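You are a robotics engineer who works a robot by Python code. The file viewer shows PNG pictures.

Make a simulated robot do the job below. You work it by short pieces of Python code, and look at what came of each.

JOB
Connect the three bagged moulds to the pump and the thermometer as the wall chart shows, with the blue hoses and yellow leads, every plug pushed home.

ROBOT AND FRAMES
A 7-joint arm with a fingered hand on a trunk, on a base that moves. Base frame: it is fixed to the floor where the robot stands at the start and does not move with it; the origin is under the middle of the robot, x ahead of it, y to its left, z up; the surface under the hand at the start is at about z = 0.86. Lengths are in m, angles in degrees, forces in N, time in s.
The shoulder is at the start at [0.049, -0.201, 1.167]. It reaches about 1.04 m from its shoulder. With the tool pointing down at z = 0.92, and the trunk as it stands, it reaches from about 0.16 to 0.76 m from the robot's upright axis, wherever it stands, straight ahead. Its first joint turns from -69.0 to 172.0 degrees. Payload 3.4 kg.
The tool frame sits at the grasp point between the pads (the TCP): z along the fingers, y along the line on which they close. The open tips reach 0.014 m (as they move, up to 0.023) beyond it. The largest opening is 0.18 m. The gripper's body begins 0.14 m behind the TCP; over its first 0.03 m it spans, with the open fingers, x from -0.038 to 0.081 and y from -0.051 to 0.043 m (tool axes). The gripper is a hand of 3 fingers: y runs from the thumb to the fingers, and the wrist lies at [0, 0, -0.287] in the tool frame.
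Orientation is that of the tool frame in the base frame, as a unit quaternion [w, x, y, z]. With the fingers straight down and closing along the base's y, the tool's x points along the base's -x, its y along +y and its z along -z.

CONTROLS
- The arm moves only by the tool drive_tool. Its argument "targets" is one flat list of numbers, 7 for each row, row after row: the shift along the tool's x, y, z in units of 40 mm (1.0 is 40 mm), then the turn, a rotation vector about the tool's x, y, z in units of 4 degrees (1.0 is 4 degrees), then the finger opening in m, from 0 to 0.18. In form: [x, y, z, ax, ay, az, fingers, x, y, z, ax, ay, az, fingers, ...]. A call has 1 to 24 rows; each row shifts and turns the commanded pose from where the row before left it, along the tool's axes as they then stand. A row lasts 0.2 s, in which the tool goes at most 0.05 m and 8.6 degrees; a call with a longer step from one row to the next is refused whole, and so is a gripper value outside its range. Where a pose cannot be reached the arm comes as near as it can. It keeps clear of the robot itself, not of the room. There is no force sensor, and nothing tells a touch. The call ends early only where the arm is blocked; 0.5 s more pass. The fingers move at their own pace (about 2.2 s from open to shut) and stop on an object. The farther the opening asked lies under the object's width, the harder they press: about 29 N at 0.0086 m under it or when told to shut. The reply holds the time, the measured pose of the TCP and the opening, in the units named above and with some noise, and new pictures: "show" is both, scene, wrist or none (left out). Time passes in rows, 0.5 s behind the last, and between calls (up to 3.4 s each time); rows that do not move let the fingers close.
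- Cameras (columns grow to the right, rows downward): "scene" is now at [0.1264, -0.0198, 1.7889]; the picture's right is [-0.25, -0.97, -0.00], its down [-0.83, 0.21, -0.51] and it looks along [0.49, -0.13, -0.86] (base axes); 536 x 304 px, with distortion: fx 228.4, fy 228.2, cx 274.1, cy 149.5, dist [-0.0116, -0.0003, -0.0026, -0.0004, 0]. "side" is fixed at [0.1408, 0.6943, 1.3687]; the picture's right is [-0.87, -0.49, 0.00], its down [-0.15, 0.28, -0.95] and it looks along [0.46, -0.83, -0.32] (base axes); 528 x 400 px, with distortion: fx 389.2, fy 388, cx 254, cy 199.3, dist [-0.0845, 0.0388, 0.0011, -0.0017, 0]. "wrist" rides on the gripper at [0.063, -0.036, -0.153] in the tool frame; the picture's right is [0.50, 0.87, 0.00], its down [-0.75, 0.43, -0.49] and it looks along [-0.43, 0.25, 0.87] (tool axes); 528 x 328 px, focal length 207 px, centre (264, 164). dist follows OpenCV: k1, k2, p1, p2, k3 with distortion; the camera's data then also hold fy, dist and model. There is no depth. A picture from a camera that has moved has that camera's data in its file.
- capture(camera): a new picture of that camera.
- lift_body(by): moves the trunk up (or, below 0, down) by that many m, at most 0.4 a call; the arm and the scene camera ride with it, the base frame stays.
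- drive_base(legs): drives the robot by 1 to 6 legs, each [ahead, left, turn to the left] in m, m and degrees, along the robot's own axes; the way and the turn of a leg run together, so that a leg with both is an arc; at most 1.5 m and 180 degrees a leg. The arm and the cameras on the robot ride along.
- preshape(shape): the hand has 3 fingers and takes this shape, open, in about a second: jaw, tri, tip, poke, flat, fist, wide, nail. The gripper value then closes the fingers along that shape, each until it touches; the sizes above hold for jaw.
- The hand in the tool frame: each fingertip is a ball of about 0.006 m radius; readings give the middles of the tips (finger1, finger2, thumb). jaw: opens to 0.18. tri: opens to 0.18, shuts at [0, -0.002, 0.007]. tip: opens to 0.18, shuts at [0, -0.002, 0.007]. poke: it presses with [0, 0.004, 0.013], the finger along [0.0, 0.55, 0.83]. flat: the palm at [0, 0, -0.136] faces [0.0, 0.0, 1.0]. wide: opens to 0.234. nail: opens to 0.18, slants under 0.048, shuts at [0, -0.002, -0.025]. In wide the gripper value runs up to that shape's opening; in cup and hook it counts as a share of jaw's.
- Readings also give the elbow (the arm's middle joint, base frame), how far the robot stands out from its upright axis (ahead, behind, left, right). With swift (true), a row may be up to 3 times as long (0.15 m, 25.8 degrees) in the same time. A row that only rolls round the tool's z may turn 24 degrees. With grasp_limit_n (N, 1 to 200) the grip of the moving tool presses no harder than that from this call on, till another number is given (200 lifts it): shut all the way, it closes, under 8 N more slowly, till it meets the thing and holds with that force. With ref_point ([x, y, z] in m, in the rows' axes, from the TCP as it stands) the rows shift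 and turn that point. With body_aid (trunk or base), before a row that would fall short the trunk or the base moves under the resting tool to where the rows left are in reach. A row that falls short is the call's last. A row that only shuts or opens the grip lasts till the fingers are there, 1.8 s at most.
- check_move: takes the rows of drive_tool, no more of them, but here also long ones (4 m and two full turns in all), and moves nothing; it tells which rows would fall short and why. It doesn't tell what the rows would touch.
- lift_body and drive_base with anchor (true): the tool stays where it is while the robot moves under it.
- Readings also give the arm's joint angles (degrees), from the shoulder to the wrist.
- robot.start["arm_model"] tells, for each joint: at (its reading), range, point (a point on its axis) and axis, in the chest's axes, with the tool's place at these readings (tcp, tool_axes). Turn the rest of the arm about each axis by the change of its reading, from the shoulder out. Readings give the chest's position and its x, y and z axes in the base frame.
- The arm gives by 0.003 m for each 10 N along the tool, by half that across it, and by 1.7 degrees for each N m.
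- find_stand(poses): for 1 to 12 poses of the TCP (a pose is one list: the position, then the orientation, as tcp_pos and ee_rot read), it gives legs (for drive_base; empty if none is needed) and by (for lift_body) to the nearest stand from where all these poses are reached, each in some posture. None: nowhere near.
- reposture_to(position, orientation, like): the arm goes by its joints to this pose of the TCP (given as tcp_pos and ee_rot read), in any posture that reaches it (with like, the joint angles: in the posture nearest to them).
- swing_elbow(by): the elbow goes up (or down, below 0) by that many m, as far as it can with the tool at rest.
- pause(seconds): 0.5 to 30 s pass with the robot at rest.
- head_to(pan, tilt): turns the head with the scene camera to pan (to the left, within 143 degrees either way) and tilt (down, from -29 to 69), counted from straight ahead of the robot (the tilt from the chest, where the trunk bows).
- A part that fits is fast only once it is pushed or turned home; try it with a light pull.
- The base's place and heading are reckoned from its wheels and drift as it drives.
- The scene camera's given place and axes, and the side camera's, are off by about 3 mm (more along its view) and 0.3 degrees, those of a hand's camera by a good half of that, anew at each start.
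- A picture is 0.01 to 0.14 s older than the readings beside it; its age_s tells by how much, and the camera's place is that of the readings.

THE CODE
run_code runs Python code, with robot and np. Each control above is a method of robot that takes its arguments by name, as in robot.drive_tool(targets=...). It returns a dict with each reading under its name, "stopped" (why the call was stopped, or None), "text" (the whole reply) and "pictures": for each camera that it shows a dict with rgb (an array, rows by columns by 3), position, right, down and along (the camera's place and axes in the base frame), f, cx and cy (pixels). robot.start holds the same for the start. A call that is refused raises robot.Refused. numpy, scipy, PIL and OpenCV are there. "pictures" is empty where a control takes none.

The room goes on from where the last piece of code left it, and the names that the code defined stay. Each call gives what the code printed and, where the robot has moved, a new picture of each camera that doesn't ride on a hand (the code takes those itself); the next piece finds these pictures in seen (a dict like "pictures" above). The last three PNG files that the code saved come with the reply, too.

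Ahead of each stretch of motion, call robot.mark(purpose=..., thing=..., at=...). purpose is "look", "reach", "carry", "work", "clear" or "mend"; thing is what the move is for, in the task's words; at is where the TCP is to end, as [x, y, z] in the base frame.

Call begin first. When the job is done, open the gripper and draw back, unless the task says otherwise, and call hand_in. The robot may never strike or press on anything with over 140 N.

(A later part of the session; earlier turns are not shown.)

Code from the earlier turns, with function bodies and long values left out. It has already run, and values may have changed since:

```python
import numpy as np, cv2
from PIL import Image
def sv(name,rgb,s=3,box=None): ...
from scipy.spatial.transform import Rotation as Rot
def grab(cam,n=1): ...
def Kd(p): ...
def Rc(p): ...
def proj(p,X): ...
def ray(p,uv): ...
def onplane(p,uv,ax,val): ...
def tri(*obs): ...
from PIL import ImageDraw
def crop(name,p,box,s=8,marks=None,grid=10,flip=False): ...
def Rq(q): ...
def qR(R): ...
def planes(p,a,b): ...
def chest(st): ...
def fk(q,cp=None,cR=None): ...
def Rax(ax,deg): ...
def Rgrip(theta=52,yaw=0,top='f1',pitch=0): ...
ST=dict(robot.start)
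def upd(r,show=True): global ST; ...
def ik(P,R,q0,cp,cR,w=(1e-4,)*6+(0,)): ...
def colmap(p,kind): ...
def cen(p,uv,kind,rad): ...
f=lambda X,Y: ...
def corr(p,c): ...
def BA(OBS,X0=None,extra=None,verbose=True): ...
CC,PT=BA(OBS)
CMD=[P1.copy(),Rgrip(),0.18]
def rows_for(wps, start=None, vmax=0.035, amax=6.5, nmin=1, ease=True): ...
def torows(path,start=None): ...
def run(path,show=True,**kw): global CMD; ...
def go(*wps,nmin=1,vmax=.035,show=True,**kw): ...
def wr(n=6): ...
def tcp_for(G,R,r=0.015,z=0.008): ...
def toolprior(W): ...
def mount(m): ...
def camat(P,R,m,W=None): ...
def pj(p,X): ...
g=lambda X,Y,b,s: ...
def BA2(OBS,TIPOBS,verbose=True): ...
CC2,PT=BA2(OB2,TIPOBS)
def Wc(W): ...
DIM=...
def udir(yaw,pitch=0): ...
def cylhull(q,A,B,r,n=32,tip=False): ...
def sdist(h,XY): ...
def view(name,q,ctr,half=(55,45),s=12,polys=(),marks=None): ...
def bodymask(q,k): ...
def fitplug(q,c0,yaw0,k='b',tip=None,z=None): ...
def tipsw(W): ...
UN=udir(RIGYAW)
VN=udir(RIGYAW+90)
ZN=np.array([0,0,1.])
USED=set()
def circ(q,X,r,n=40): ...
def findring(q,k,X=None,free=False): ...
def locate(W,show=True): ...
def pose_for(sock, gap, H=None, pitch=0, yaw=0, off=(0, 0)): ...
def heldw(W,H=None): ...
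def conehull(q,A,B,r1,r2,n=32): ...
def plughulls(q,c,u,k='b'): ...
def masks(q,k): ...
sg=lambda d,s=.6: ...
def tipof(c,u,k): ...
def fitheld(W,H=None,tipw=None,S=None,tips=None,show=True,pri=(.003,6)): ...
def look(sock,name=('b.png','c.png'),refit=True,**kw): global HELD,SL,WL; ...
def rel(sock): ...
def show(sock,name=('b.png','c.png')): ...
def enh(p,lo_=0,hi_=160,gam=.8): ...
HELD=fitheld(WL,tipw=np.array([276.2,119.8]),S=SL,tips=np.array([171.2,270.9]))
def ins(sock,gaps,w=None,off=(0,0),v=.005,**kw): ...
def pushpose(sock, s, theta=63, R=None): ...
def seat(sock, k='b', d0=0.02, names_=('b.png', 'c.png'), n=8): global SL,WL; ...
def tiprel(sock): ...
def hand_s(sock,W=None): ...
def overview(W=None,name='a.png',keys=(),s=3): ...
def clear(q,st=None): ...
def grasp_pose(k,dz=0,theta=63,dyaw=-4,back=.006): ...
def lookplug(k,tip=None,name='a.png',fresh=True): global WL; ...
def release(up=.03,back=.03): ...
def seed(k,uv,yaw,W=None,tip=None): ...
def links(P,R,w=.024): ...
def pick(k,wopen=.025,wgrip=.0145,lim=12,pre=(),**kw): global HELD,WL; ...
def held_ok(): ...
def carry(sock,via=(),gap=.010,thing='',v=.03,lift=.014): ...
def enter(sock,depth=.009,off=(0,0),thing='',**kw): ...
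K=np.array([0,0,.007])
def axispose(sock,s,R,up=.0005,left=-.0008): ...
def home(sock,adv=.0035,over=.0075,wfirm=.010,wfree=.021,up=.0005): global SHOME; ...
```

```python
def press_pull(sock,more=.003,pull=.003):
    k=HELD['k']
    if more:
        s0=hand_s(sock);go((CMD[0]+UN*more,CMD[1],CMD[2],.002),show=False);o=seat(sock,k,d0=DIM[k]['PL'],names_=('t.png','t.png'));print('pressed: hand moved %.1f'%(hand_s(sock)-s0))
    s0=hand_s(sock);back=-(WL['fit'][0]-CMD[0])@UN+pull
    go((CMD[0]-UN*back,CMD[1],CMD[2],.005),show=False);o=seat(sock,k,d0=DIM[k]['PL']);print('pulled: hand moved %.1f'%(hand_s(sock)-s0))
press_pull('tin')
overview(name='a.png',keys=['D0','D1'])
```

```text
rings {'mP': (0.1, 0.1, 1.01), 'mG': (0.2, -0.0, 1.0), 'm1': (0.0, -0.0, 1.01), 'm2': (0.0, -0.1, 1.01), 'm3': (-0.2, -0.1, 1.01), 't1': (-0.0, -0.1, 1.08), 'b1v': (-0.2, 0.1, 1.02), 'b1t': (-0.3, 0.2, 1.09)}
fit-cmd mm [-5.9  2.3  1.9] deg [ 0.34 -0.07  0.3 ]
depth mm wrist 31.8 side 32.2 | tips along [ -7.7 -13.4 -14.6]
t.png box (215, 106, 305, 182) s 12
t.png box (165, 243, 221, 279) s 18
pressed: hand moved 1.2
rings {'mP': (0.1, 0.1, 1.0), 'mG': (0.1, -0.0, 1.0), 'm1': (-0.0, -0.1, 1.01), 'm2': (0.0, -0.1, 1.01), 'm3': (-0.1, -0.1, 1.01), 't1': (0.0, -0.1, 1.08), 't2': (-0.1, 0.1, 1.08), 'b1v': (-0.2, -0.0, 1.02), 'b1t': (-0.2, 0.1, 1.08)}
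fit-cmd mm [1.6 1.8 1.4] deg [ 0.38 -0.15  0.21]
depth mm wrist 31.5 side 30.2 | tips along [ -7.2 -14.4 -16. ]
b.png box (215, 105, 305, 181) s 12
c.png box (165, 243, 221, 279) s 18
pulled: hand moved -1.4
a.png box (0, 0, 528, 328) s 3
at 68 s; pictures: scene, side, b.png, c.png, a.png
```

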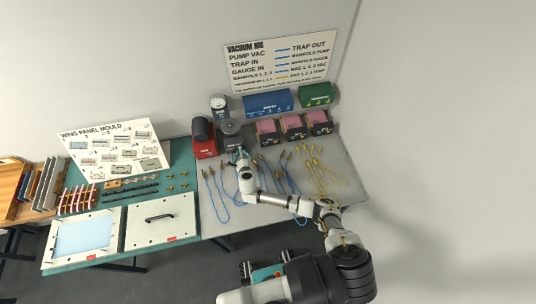

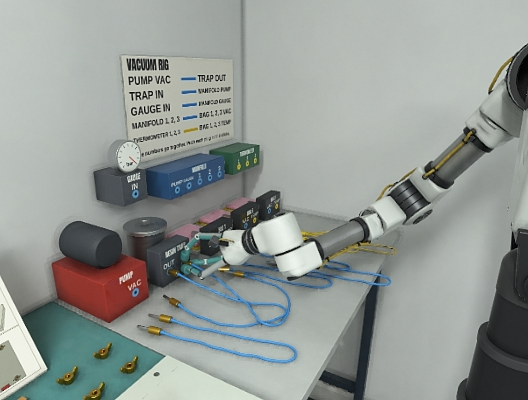

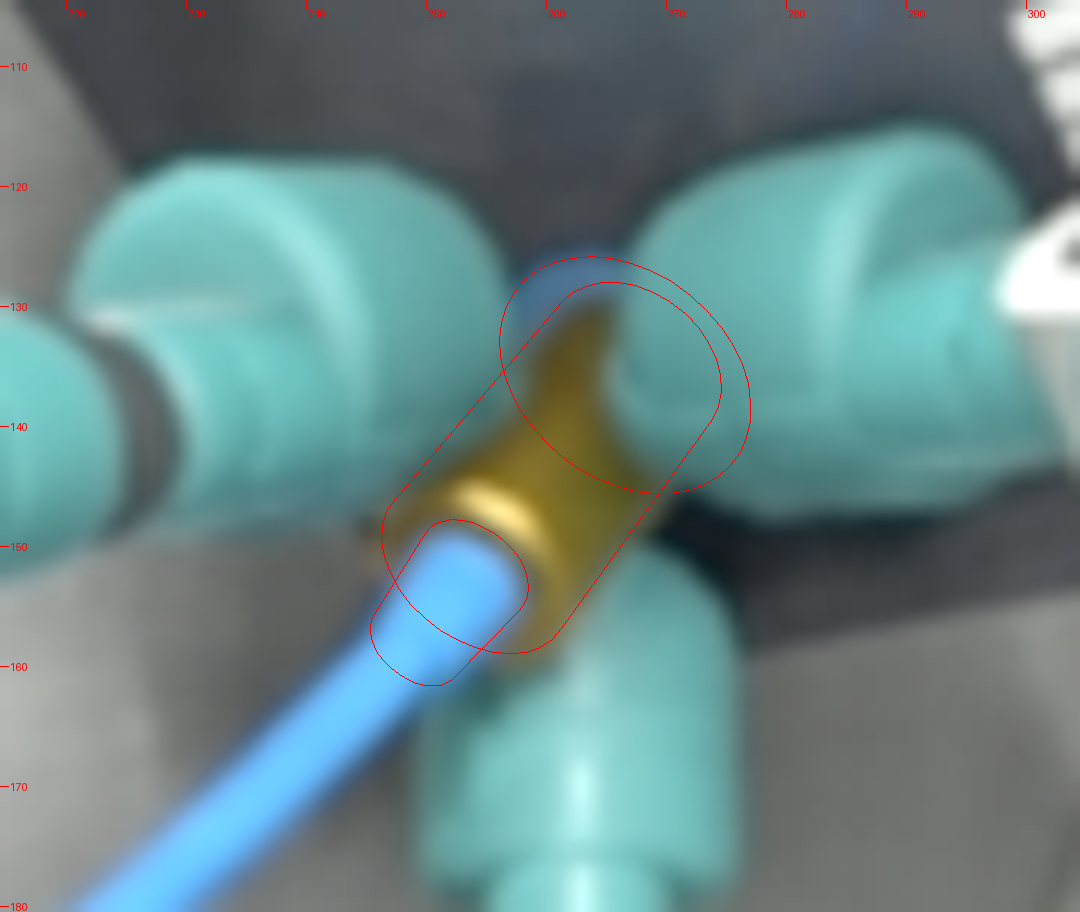

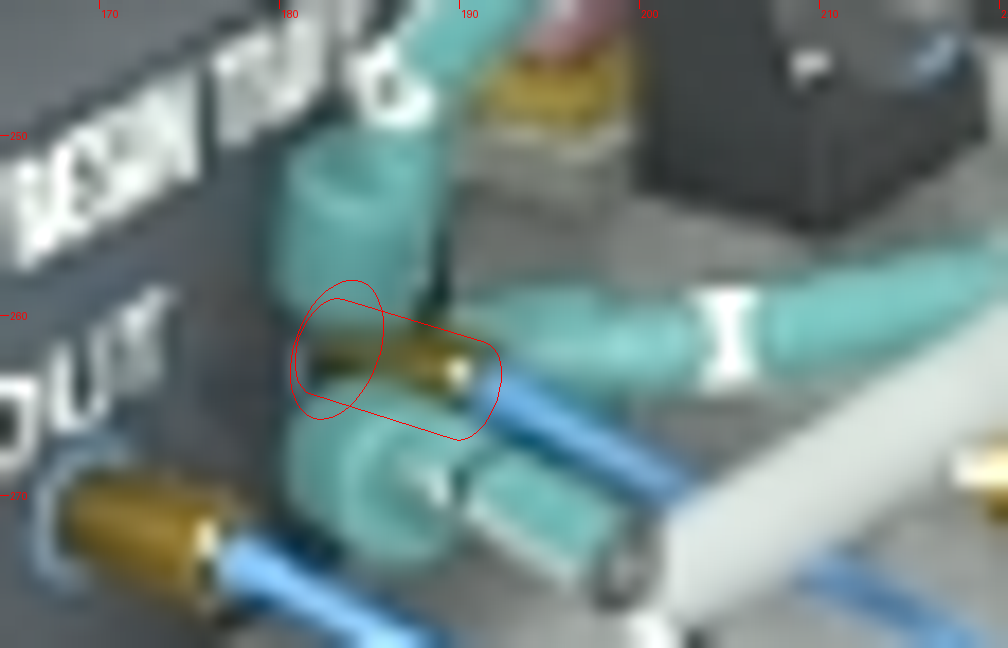

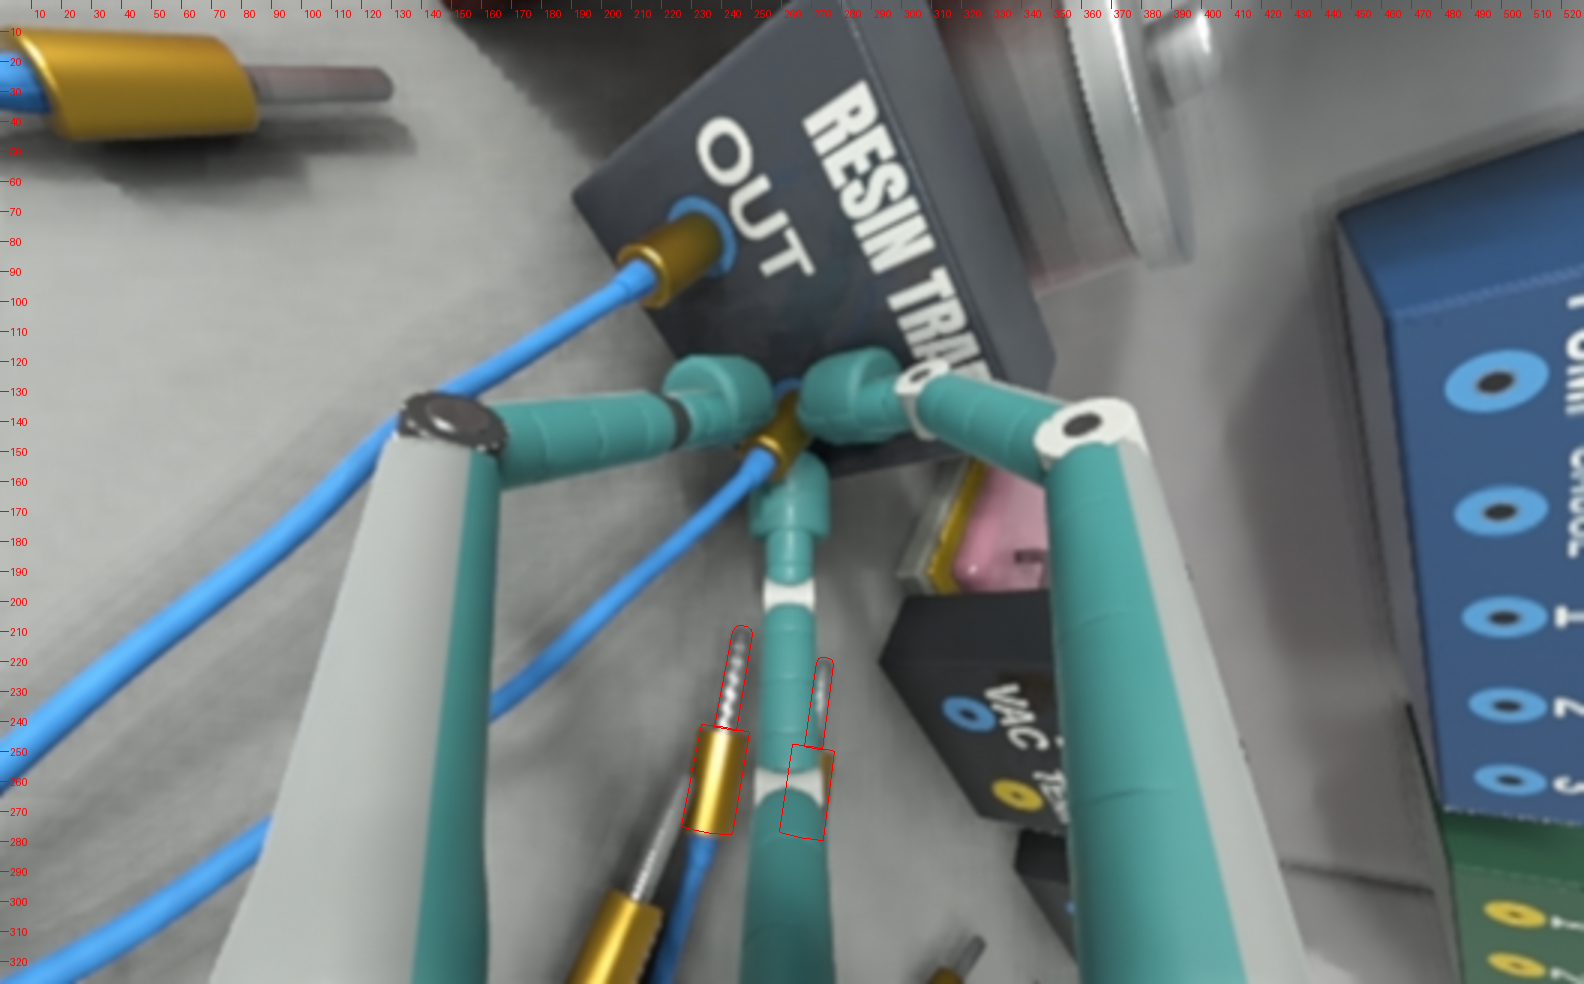

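```python
seed('C1',(205,312),8,tip=np.array([227.5,259]))
def simulate(path,q0=None):
    q_=np.array(ST['joint angles'] if q0 is None else q0,float);c_,r_=chest(ST);out=[]
    for P,R,w in path:
        for it in range(4):
            p,Rr,pts,ax=fk(q_,c_,r_);J=np.r_[np.cross(ax,p-pts).T,ax.T];e=np.r_[P+FKB-p,Rot.from_matrix(R@Rr.T).as_rotvec()]
            q_=q_+np.degrees(J.T@np.linalg.solve(J@J.T+1e-5*np.eye(6),e))
        out.append(q_.copy())
    return out
FKB=np.array([-.003,.001,.002])
def leave_to(k,thing_from,thing_to,via=(),up=.03,back=.03,hover=.017,dry=False,**kw):
    Pg,Rg=grasp_pose(k,dz=hover,**kw);a,b=release(up,back)
    path=rows_for(b+list(via)+[(Pg+[0,0,.02],Rg,.028),(Pg,Rg,.028,.015)])
    qs_=simulate(path);print('predicted',clear(qs_[-1]),'min y',min(clear(x)['ymin'] for x in qs_),'max j7',max(x[6] for x in qs_).round())
    if dry: return
    robot.mark(purpose='clear',thing=thing_from,at=b[-1][0].tolist());run(a,show=False)
    robot.mark(purpose='reach',thing=thing_to,at=grasp_pose(k,**kw)[0].tolist());run(path);lookplug(k)
leave_to('D1','blue hose plug in TRAP IN','blue hose plug for BAG 1 VAC',dyaw=-3)
overview(name='b.png',keys=['D0','D1','C1'])
def topview(name='c.png',n=8):
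    global CL
    CL=corr(grab('scene',n),CC['scene']);xs=np.arange(.92,.26,-.0006);ys=np.arange(.28,-.62,-.0006);Xg,Yg=np.meshgrid(xs,ys,indexing='ij')
    uv=proj(CL,np.c_[Xg.ravel(),Yg.ravel(),np.full(Xg.size,.864)][::1]).astype(np.float32).reshape(*Xg.shape,2)
    im=Image.fromarray(cv2.remap(CL['rgb'],uv[...,0],uv[...,1],cv2.INTER_CUBIC));d=ImageDraw.Draw(im)
    for x in np.arange(.3,.91,.05): Y=(.92-x)/.0006;d.line([(0,Y),(10,Y)],fill='red');d.text((12,Y-5),'%.2f'%x,fill='red')
    for y in np.arange(-.6,.26,.05): X=(.28-y)/.0006;d.line([(X,0),(X,10)],fill='red');d.text((X-10,12),'%.2f'%y,fill='red')
    im.save(name)
topview()
```

```text
C1 (array([ 0.6052, -0.0589,  0.8671]), np.float64(10.443951384904036))
predicted {'housing': array([ 0.373, -0.203,  0.931]), 'low': np.float64(0.049), 'ymin': np.float64(-0.513), 'elbow': array([ 0.17, -0.44,  1.11]), 'q': array([ 28.,  43., -68.,  95., -25., -27., 140.])} min y -0.519 max j7 143.0
t 72.1 stop None tcp [0.6614, -0.1019, 0.893] err mm [-1.3  1.2  1.3] deg [0.2 0.2 0.2] w 0.0289 
   q [28.3, 43.2, -69.3, 95.0, -25.0, -27.4, 140.7] elb [0.1744, -0.4422, 1.1081] tips [[0.0178, 0.0099, 0.0077], [-0.0168, 0.0097, 0.0082], [0.0005, -0.02, 0.0069]]
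D1 (array([ 0.6701, -0.0981,  0.8671]), np.float64(26.175799760386962)) moved mm [-0.6  0.7  0. ]
a.png box (196, 97, 306, 181) s 11
b.png box (0, 0, 528, 328) s 3
at 72 s; pictures: scene, side, a.png, b.png, c.png
```

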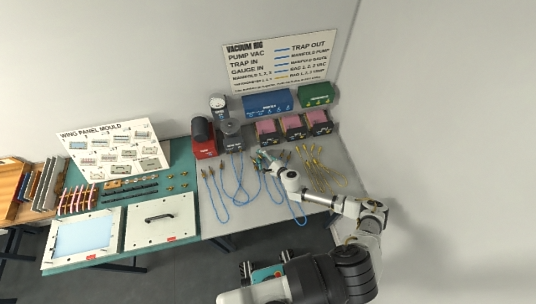

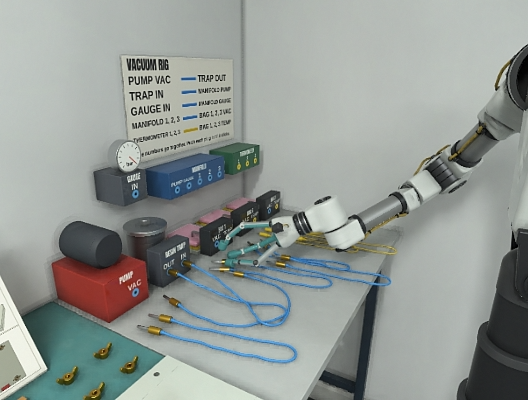

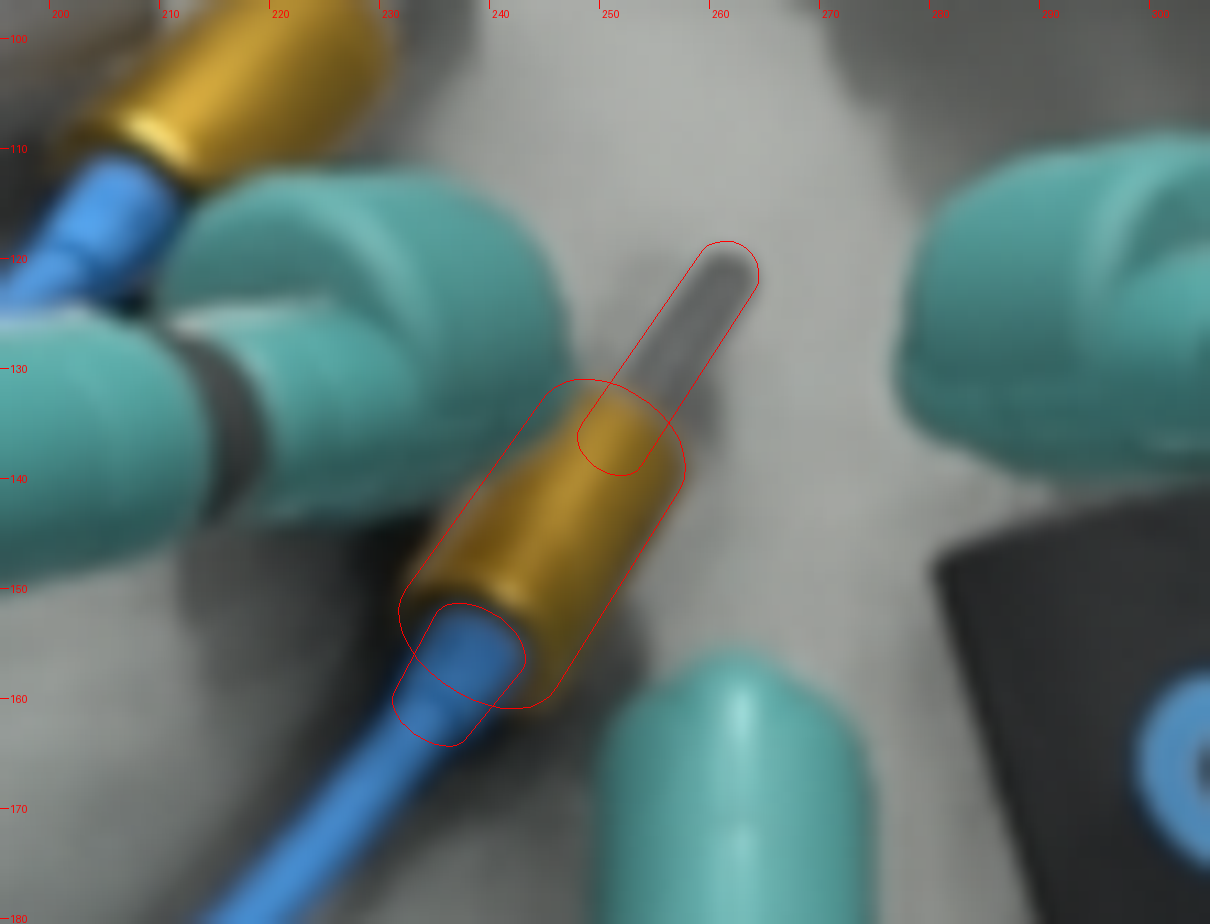

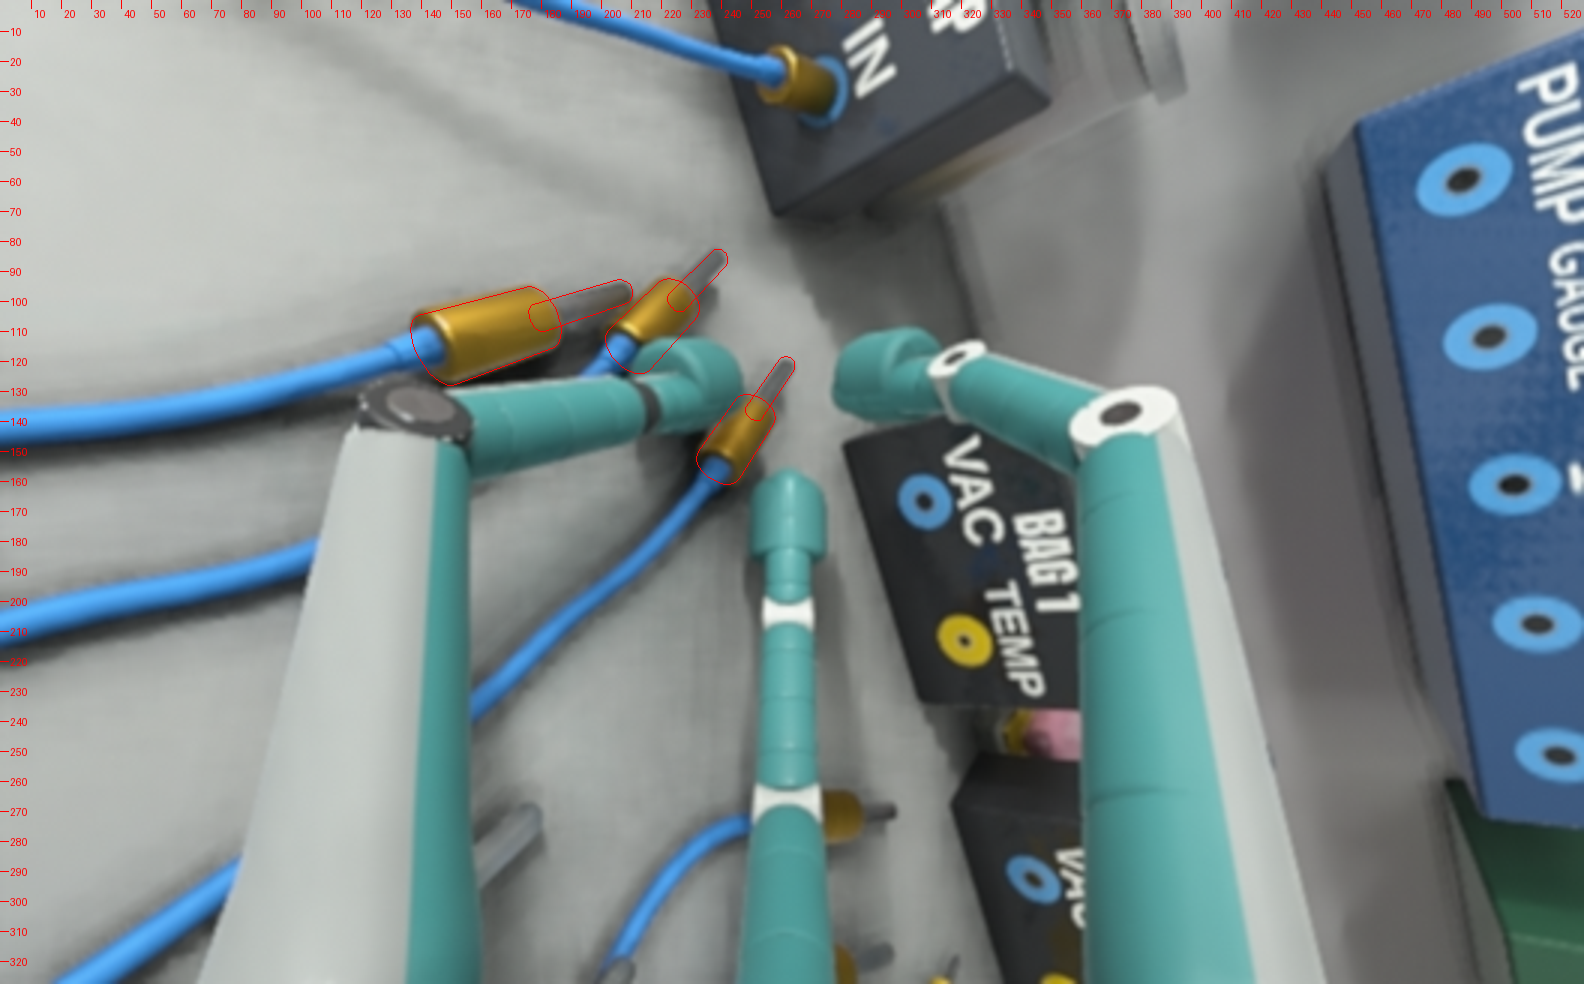

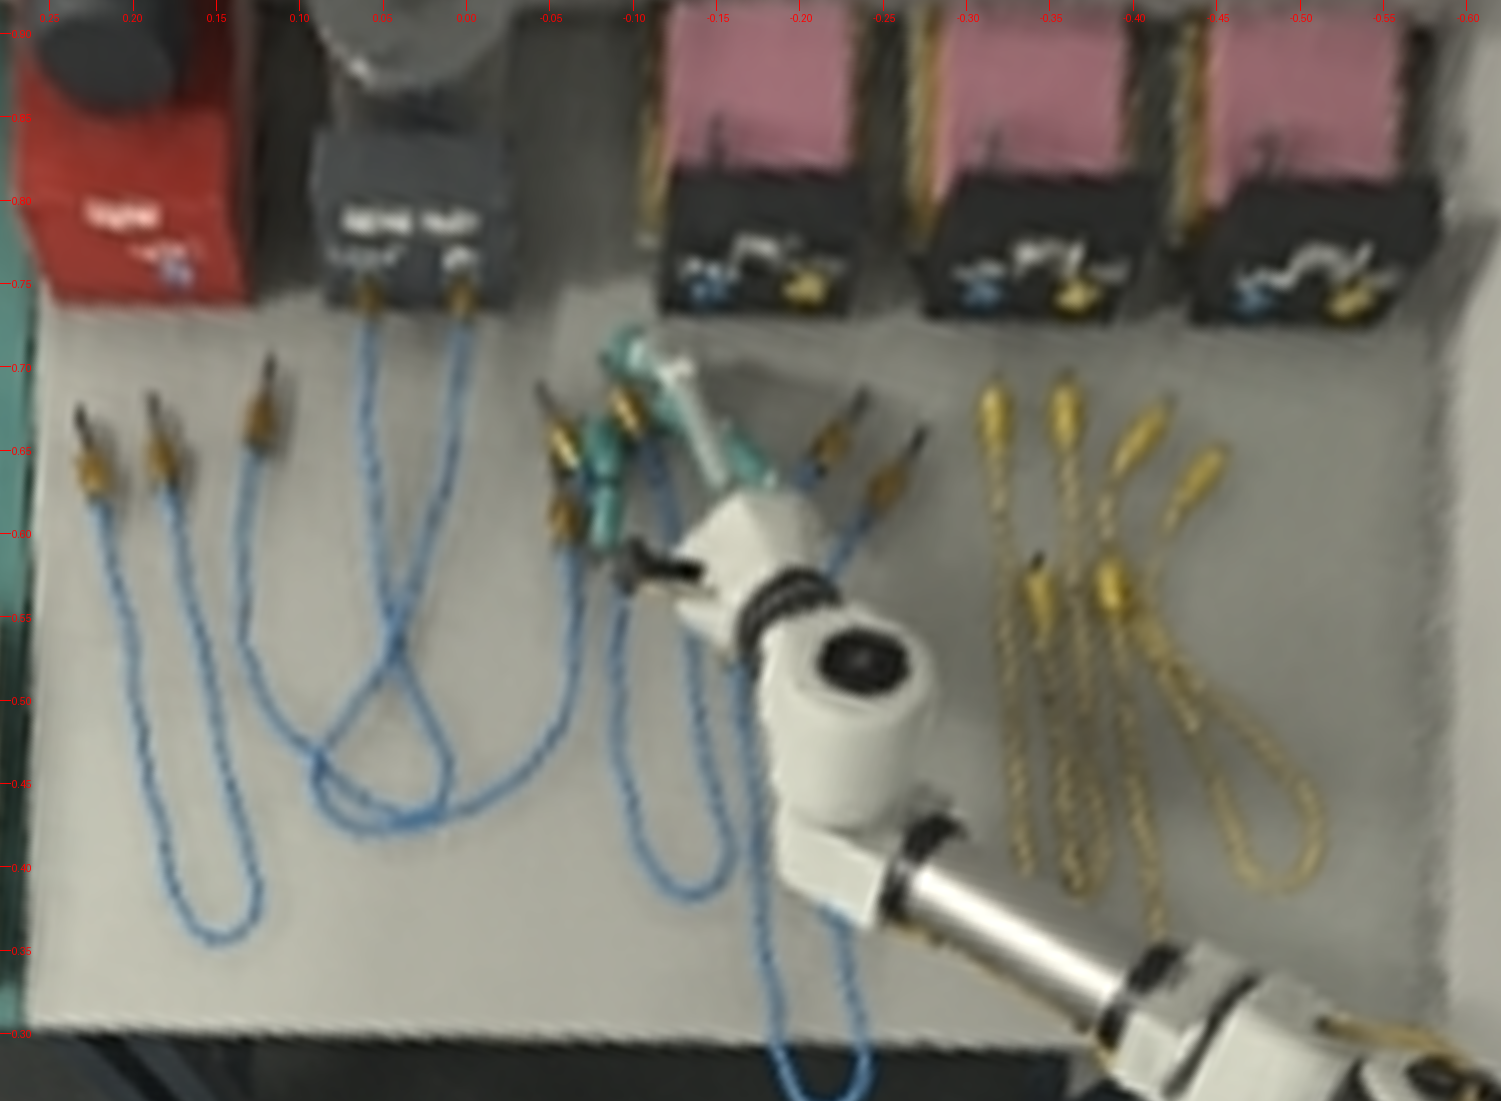

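```python
if pick('D1',dyaw=-3): carry('b1v',thing='blue hose plug to BAG 1 VAC')
```

```text
t 73.5 stop None tcp [0.6619, -0.1012, 0.8775] err mm [-0.2  1.2  2.8] deg [ 0.2  0.  -0.1] w 0.0238 
   q [26.3, 41.5, -67.2, 92.1, -27.5, -25.2, 141.3] elb [0.1697, -0.4337, 1.0986] tips [[0.0163, 0.0086, 0.0067], [-0.0152, 0.0109, 0.0065], [0.0003, -0.0178, 0.0074]]
t 74.6 stop None tcp [0.6627, -0.1035, 0.8759] err mm [ 0.6 -1.1  1.2] deg [ 0.1  0.1 -0.3] w 0.0174 
   q [26.3, 41.5, -67.3, 92.0, -27.5, -25.3, 141.3] elb [0.1709, -0.434, 1.1007] tips [[0.0056, 0.0032, 0.0044], [-0.0097, 0.0082, 0.0061], [0.0002, -0.0134, 0.006]]
tips z [0.8786 0.8682 0.8663] sep 23.8 held c [-2.2 -2.1 11.2] [0.421 0.179 0.889]
a.png box (225, 100, 305, 170) s 12
t 78.0 stop None tcp [0.6704, -0.1427, 0.8979] err mm [-0.3 -0.4  0.4] deg [ 0.1  0.2 -0. ] w 0.0168 
   q [23.8, 32.5, -63.7, 95.5, -28.7, -57.8, 145.9] elb [0.168, -0.3849, 1.067] tips [[0.0067, 0.0041, 0.0051], [-0.0113, 0.0074, 0.0059], [-0.0002, -0.0136, 0.0075]]
rings {'m1': (0.2, 0.5, 1.01), 'm2': (0.1, -0.0, 1.0), 'm3': (-0.1, -0.2, 1.0), 't1': (0.1, -0.1, 1.08), 't2': (-0.1, 0.1, 1.08), 't3': (-0.2, 0.0, 1.09), 'b2v': (0.0, 0.0, 1.03), 'b1v': (-0.2, -0.1, 1.02), 'b1t': (-0.2, 0.1, 1.09)}
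fit-cmd mm [-0.3  0.4  0.1] deg [ 0.19  0.07 -0.03]
held dx mm [ 0.2 -0.7 -1.4] yaw,pitch [-2.3  1.5] tipdist [13.9 12.1 11.7] tool c [-3.6 -2.1 12.1] u [0.422 0.226 0.878]
tip-socket mm: along -10.1 left -2.6 up -0.3 | yaw -2.3 pitch 1.5
b.png box (228, 98, 308, 168) s 14
c.png box (198, 225, 254, 261) s 20
a.png box (257, 106, 293, 136) s 26
at 78 s; pictures: scene, side, b.png, c.png, a.png
```

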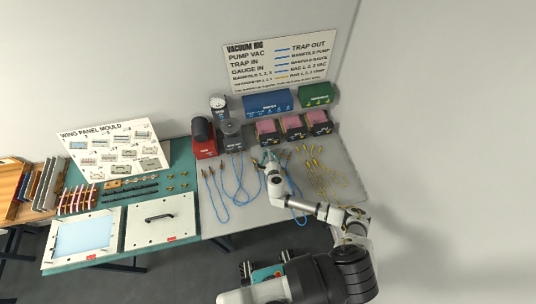

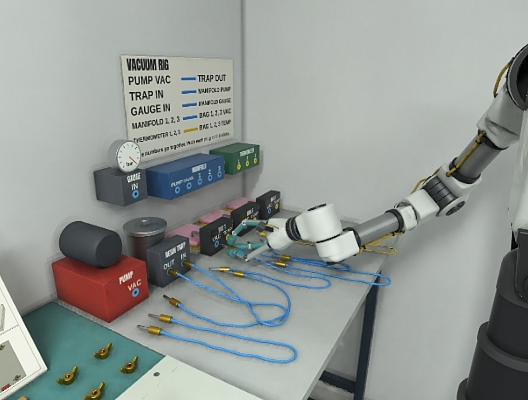

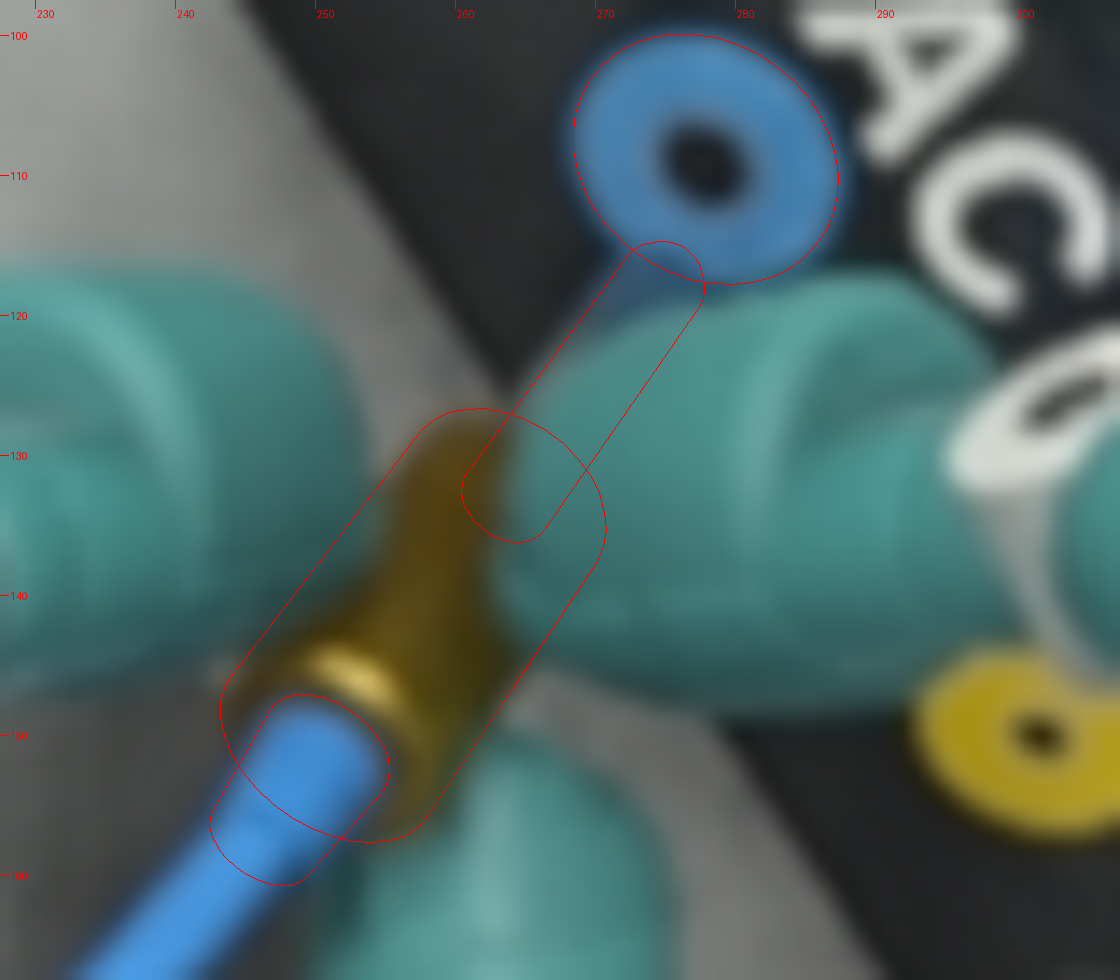

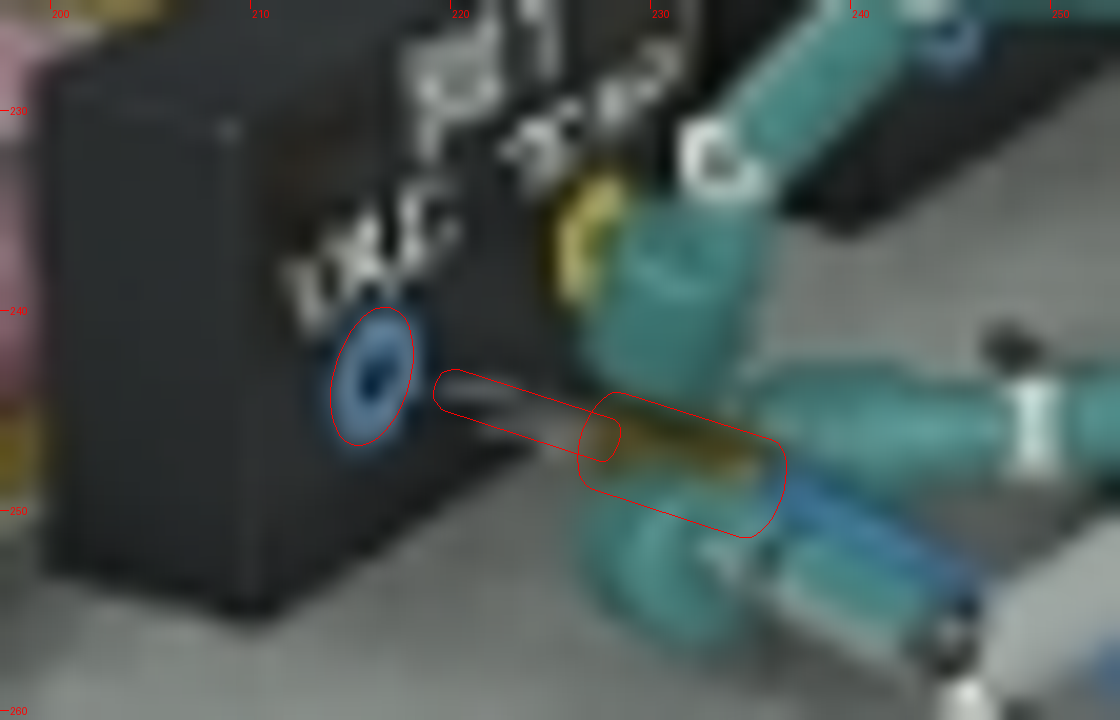

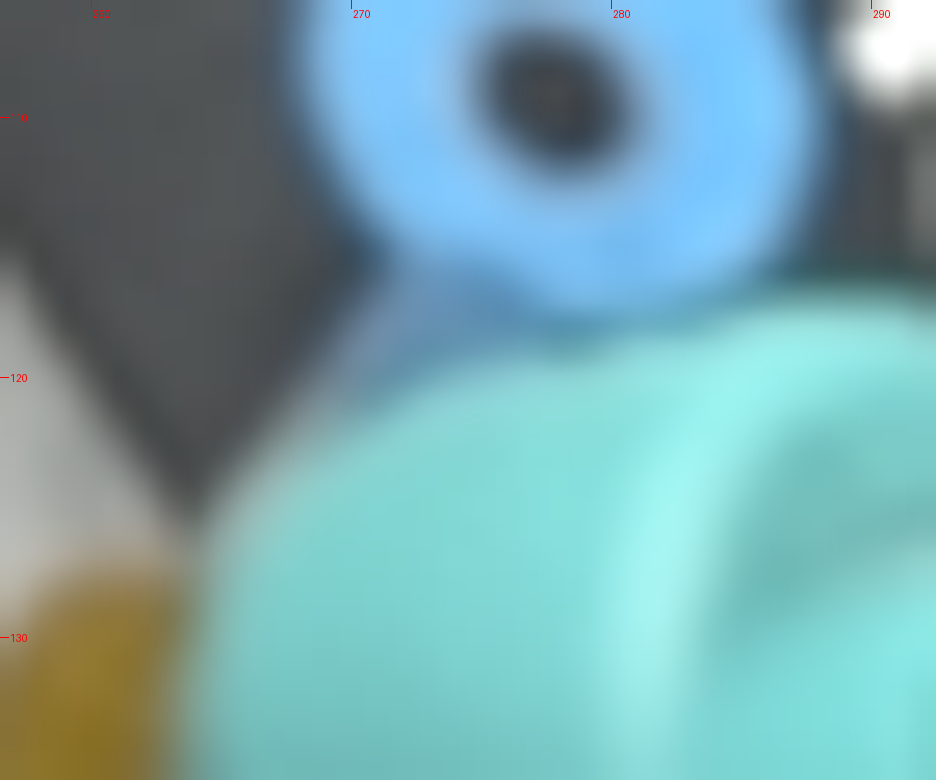

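```python
def finish(sock,tipw=None,thing='',over=.0095,off=(0,0),**kw):
    global HELD
    if tipw is not None: HELD=fitheld(WL,tipw=np.array(tipw),pri=(.002,2));rel(sock)
    enter(sock,thing=thing,off=off);cw,uw=heldw(WL);d=tipof(cw,uw,HELD['k'])-PT[sock]
    if d@UN<.006 or np.hypot(d@VN,d[2])>.004: print('NOT ENTERED');return False
    o=home(sock,over=over,**kw);push=-(WL['fit'][0]-CMD[0])@UN
    if o[0]<.0295: print('NOT HOME');return False
    press_pull(sock,more=(.0025 if push<.0053 else 0));return True
finish('b1v',(274,118.2),'blue hose plug into BAG 1 VAC')
topview('a.png')
```

```text
held dx mm [ 0.2 -0.1 -0.5] yaw,pitch [-0.1 -0.9] tipdist [14.4 12.  11.8] tool c [-3.9 -2.2 12.5] u [0.409 0.221 0.885]
tip-socket mm: along -9.9 left -2.9 up -1.5 | yaw -2.5 pitch 0.6
t 79.9 stop None tcp [0.6886, -0.1421, 0.8994] err mm [-0.8 -0.1 -0.1] deg [-0.2  0.3  0.1] w 0.0156 
   q [26.6, 33.1, -64.6, 93.7, -25.4, -54.5, 144.2] elb [0.1835, -0.3874, 1.0726] tips [[0.0058, 0.0021, 0.0051], [-0.0107, 0.0076, 0.0069], [-0.0002, -0.0136, 0.0075]]
rings {'m1': (0.1, 0.4, 1.02), 'm2': (0.1, -0.1, 1.0), 'm3': (-0.1, -0.3, 1.0), 't1': (0.1, -0.1, 1.09), 't2': (-0.0, 0.1, 1.08), 't3': (-0.1, 0.1, 1.09), 'b2v': (0.1, -0.0, 1.02), 'b2t': (-0.2, -0.2, 1.1), 'b1t': (-0.1, 0.0, 1.11)}
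fit-cmd mm [-0.2  0.8  0. ] deg [-0.02  0.14  0.  ]
held dx mm [0.2 0.  0.4] yaw,pitch [-0.2  1. ] tipdist [12.5 11.9 11.8] tool c [-3.5 -2.  12.5] u [0.42  0.233 0.877]
tip-socket mm: along 9.0 left 0.3 up 1.0 | yaw -0.2 pitch 0.9
b.png box (228, 98, 308, 168) s 14
c.png box (198, 225, 254, 261) s 20
t 83.3 stop None tcp [0.7152, -0.1423, 0.8947] err mm [-5.4  0.9  1.1] deg [-0.1 -0.1 -0.1] w 0.0174 
   q [29.1, 30.9, -64.7, 88.1, -24.6, -51.5, 144.3] elb [0.1984, -0.3739, 1.0721] tips [[0.0072, 0.006, 0.0051], [-0.0111, 0.0057, 0.0061], [-0.0005, -0.0106, 0.0054]]
rings {'m1': (0.1, 0.4, 1.01), 'm2': (0.1, -0.1, 1.01), 'm3': (-0.0, -0.3, 1.0), 't1': (0.1, -0.1, 1.09), 't2': (-0.0, 0.1, 1.08), 't3': (-0.1, -0.0, 1.08), 'b2v': (0.1, -0.1, 1.02), 'b2t': (-0.2, -0.0, 1.08), 'b1t': (-0.3, 0.0, 1.1)}
fit-cmd mm [-5.2  2.1  1.7] deg [-0.02 -0.1  -0.03]
depth mm wrist 31.5 side 31.5 | tips along [ -7.9 -14.5 -14.4]
b.png box (215, 106, 305, 182) s 12
c.png box (198, 225, 254, 261) s 18
hand s -10.5, expected at home -14.7
tips (along,left,up) mm
 [[ -7.9  -0.4  11.2]
 [-14.5  -9.2  -3.4]
 [-14.4  10.2  -2.2]]
rings {'m1': (0.1, 0.4, 1.01), 'm2': (0.2, -0.1, 1.01), 'm3': (-0.0, -0.3, 1.0), 't1': (0.1, -0.1, 1.09), 't2': (-0.0, 0.1, 1.08), 't3': (-0.2, 0.0, 1.08), 'b2v': (0.1, -0.0, 1.01), 'b2t': (-0.1, 0.0, 1.08), 'b1t': (-0.2, 0.1, 1.1)}
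fit-cmd mm [-7.5  2.1  1.6] deg [-0.03 -0.19 -0.01]
depth mm wrist 31.5 side 33.2 | tips along [ -7.7 -14.3 -14.2]
t.png box (214, 106, 304, 182) s 12
t.png box (198, 225, 254, 261) s 18
pressed: hand moved 0.2
rings {'m1': (0.1, 0.5, 1.02), 'm2': (0.1, -0.1, 1.01), 'm3': (-0.1, -0.3, 1.0), 't1': (0.1, -0.1, 1.09), 't2': (-0.0, 0.1, 1.08), 't3': (-0.1, 0.0, 1.09), 'b2v': (0.1, -0.0, 1.02), 'b2t': (-0.1, -0.0, 1.09), 'b1t': (-0.2, 0.1, 1.1)}
fit-cmd mm [1.6 1.5 1.2] deg [ 0.02 -0.23 -0.06]
depth mm wrist 31.0 side 30.8 | tips along [ -8.3 -15.1 -15.6]
b.png box (215, 105, 305, 181) s 12
c.png box (198, 225, 254, 261) s 18
pulled: hand moved -1.4
at 85 s; pictures: scene, side, b.png, c.png, a.png
```

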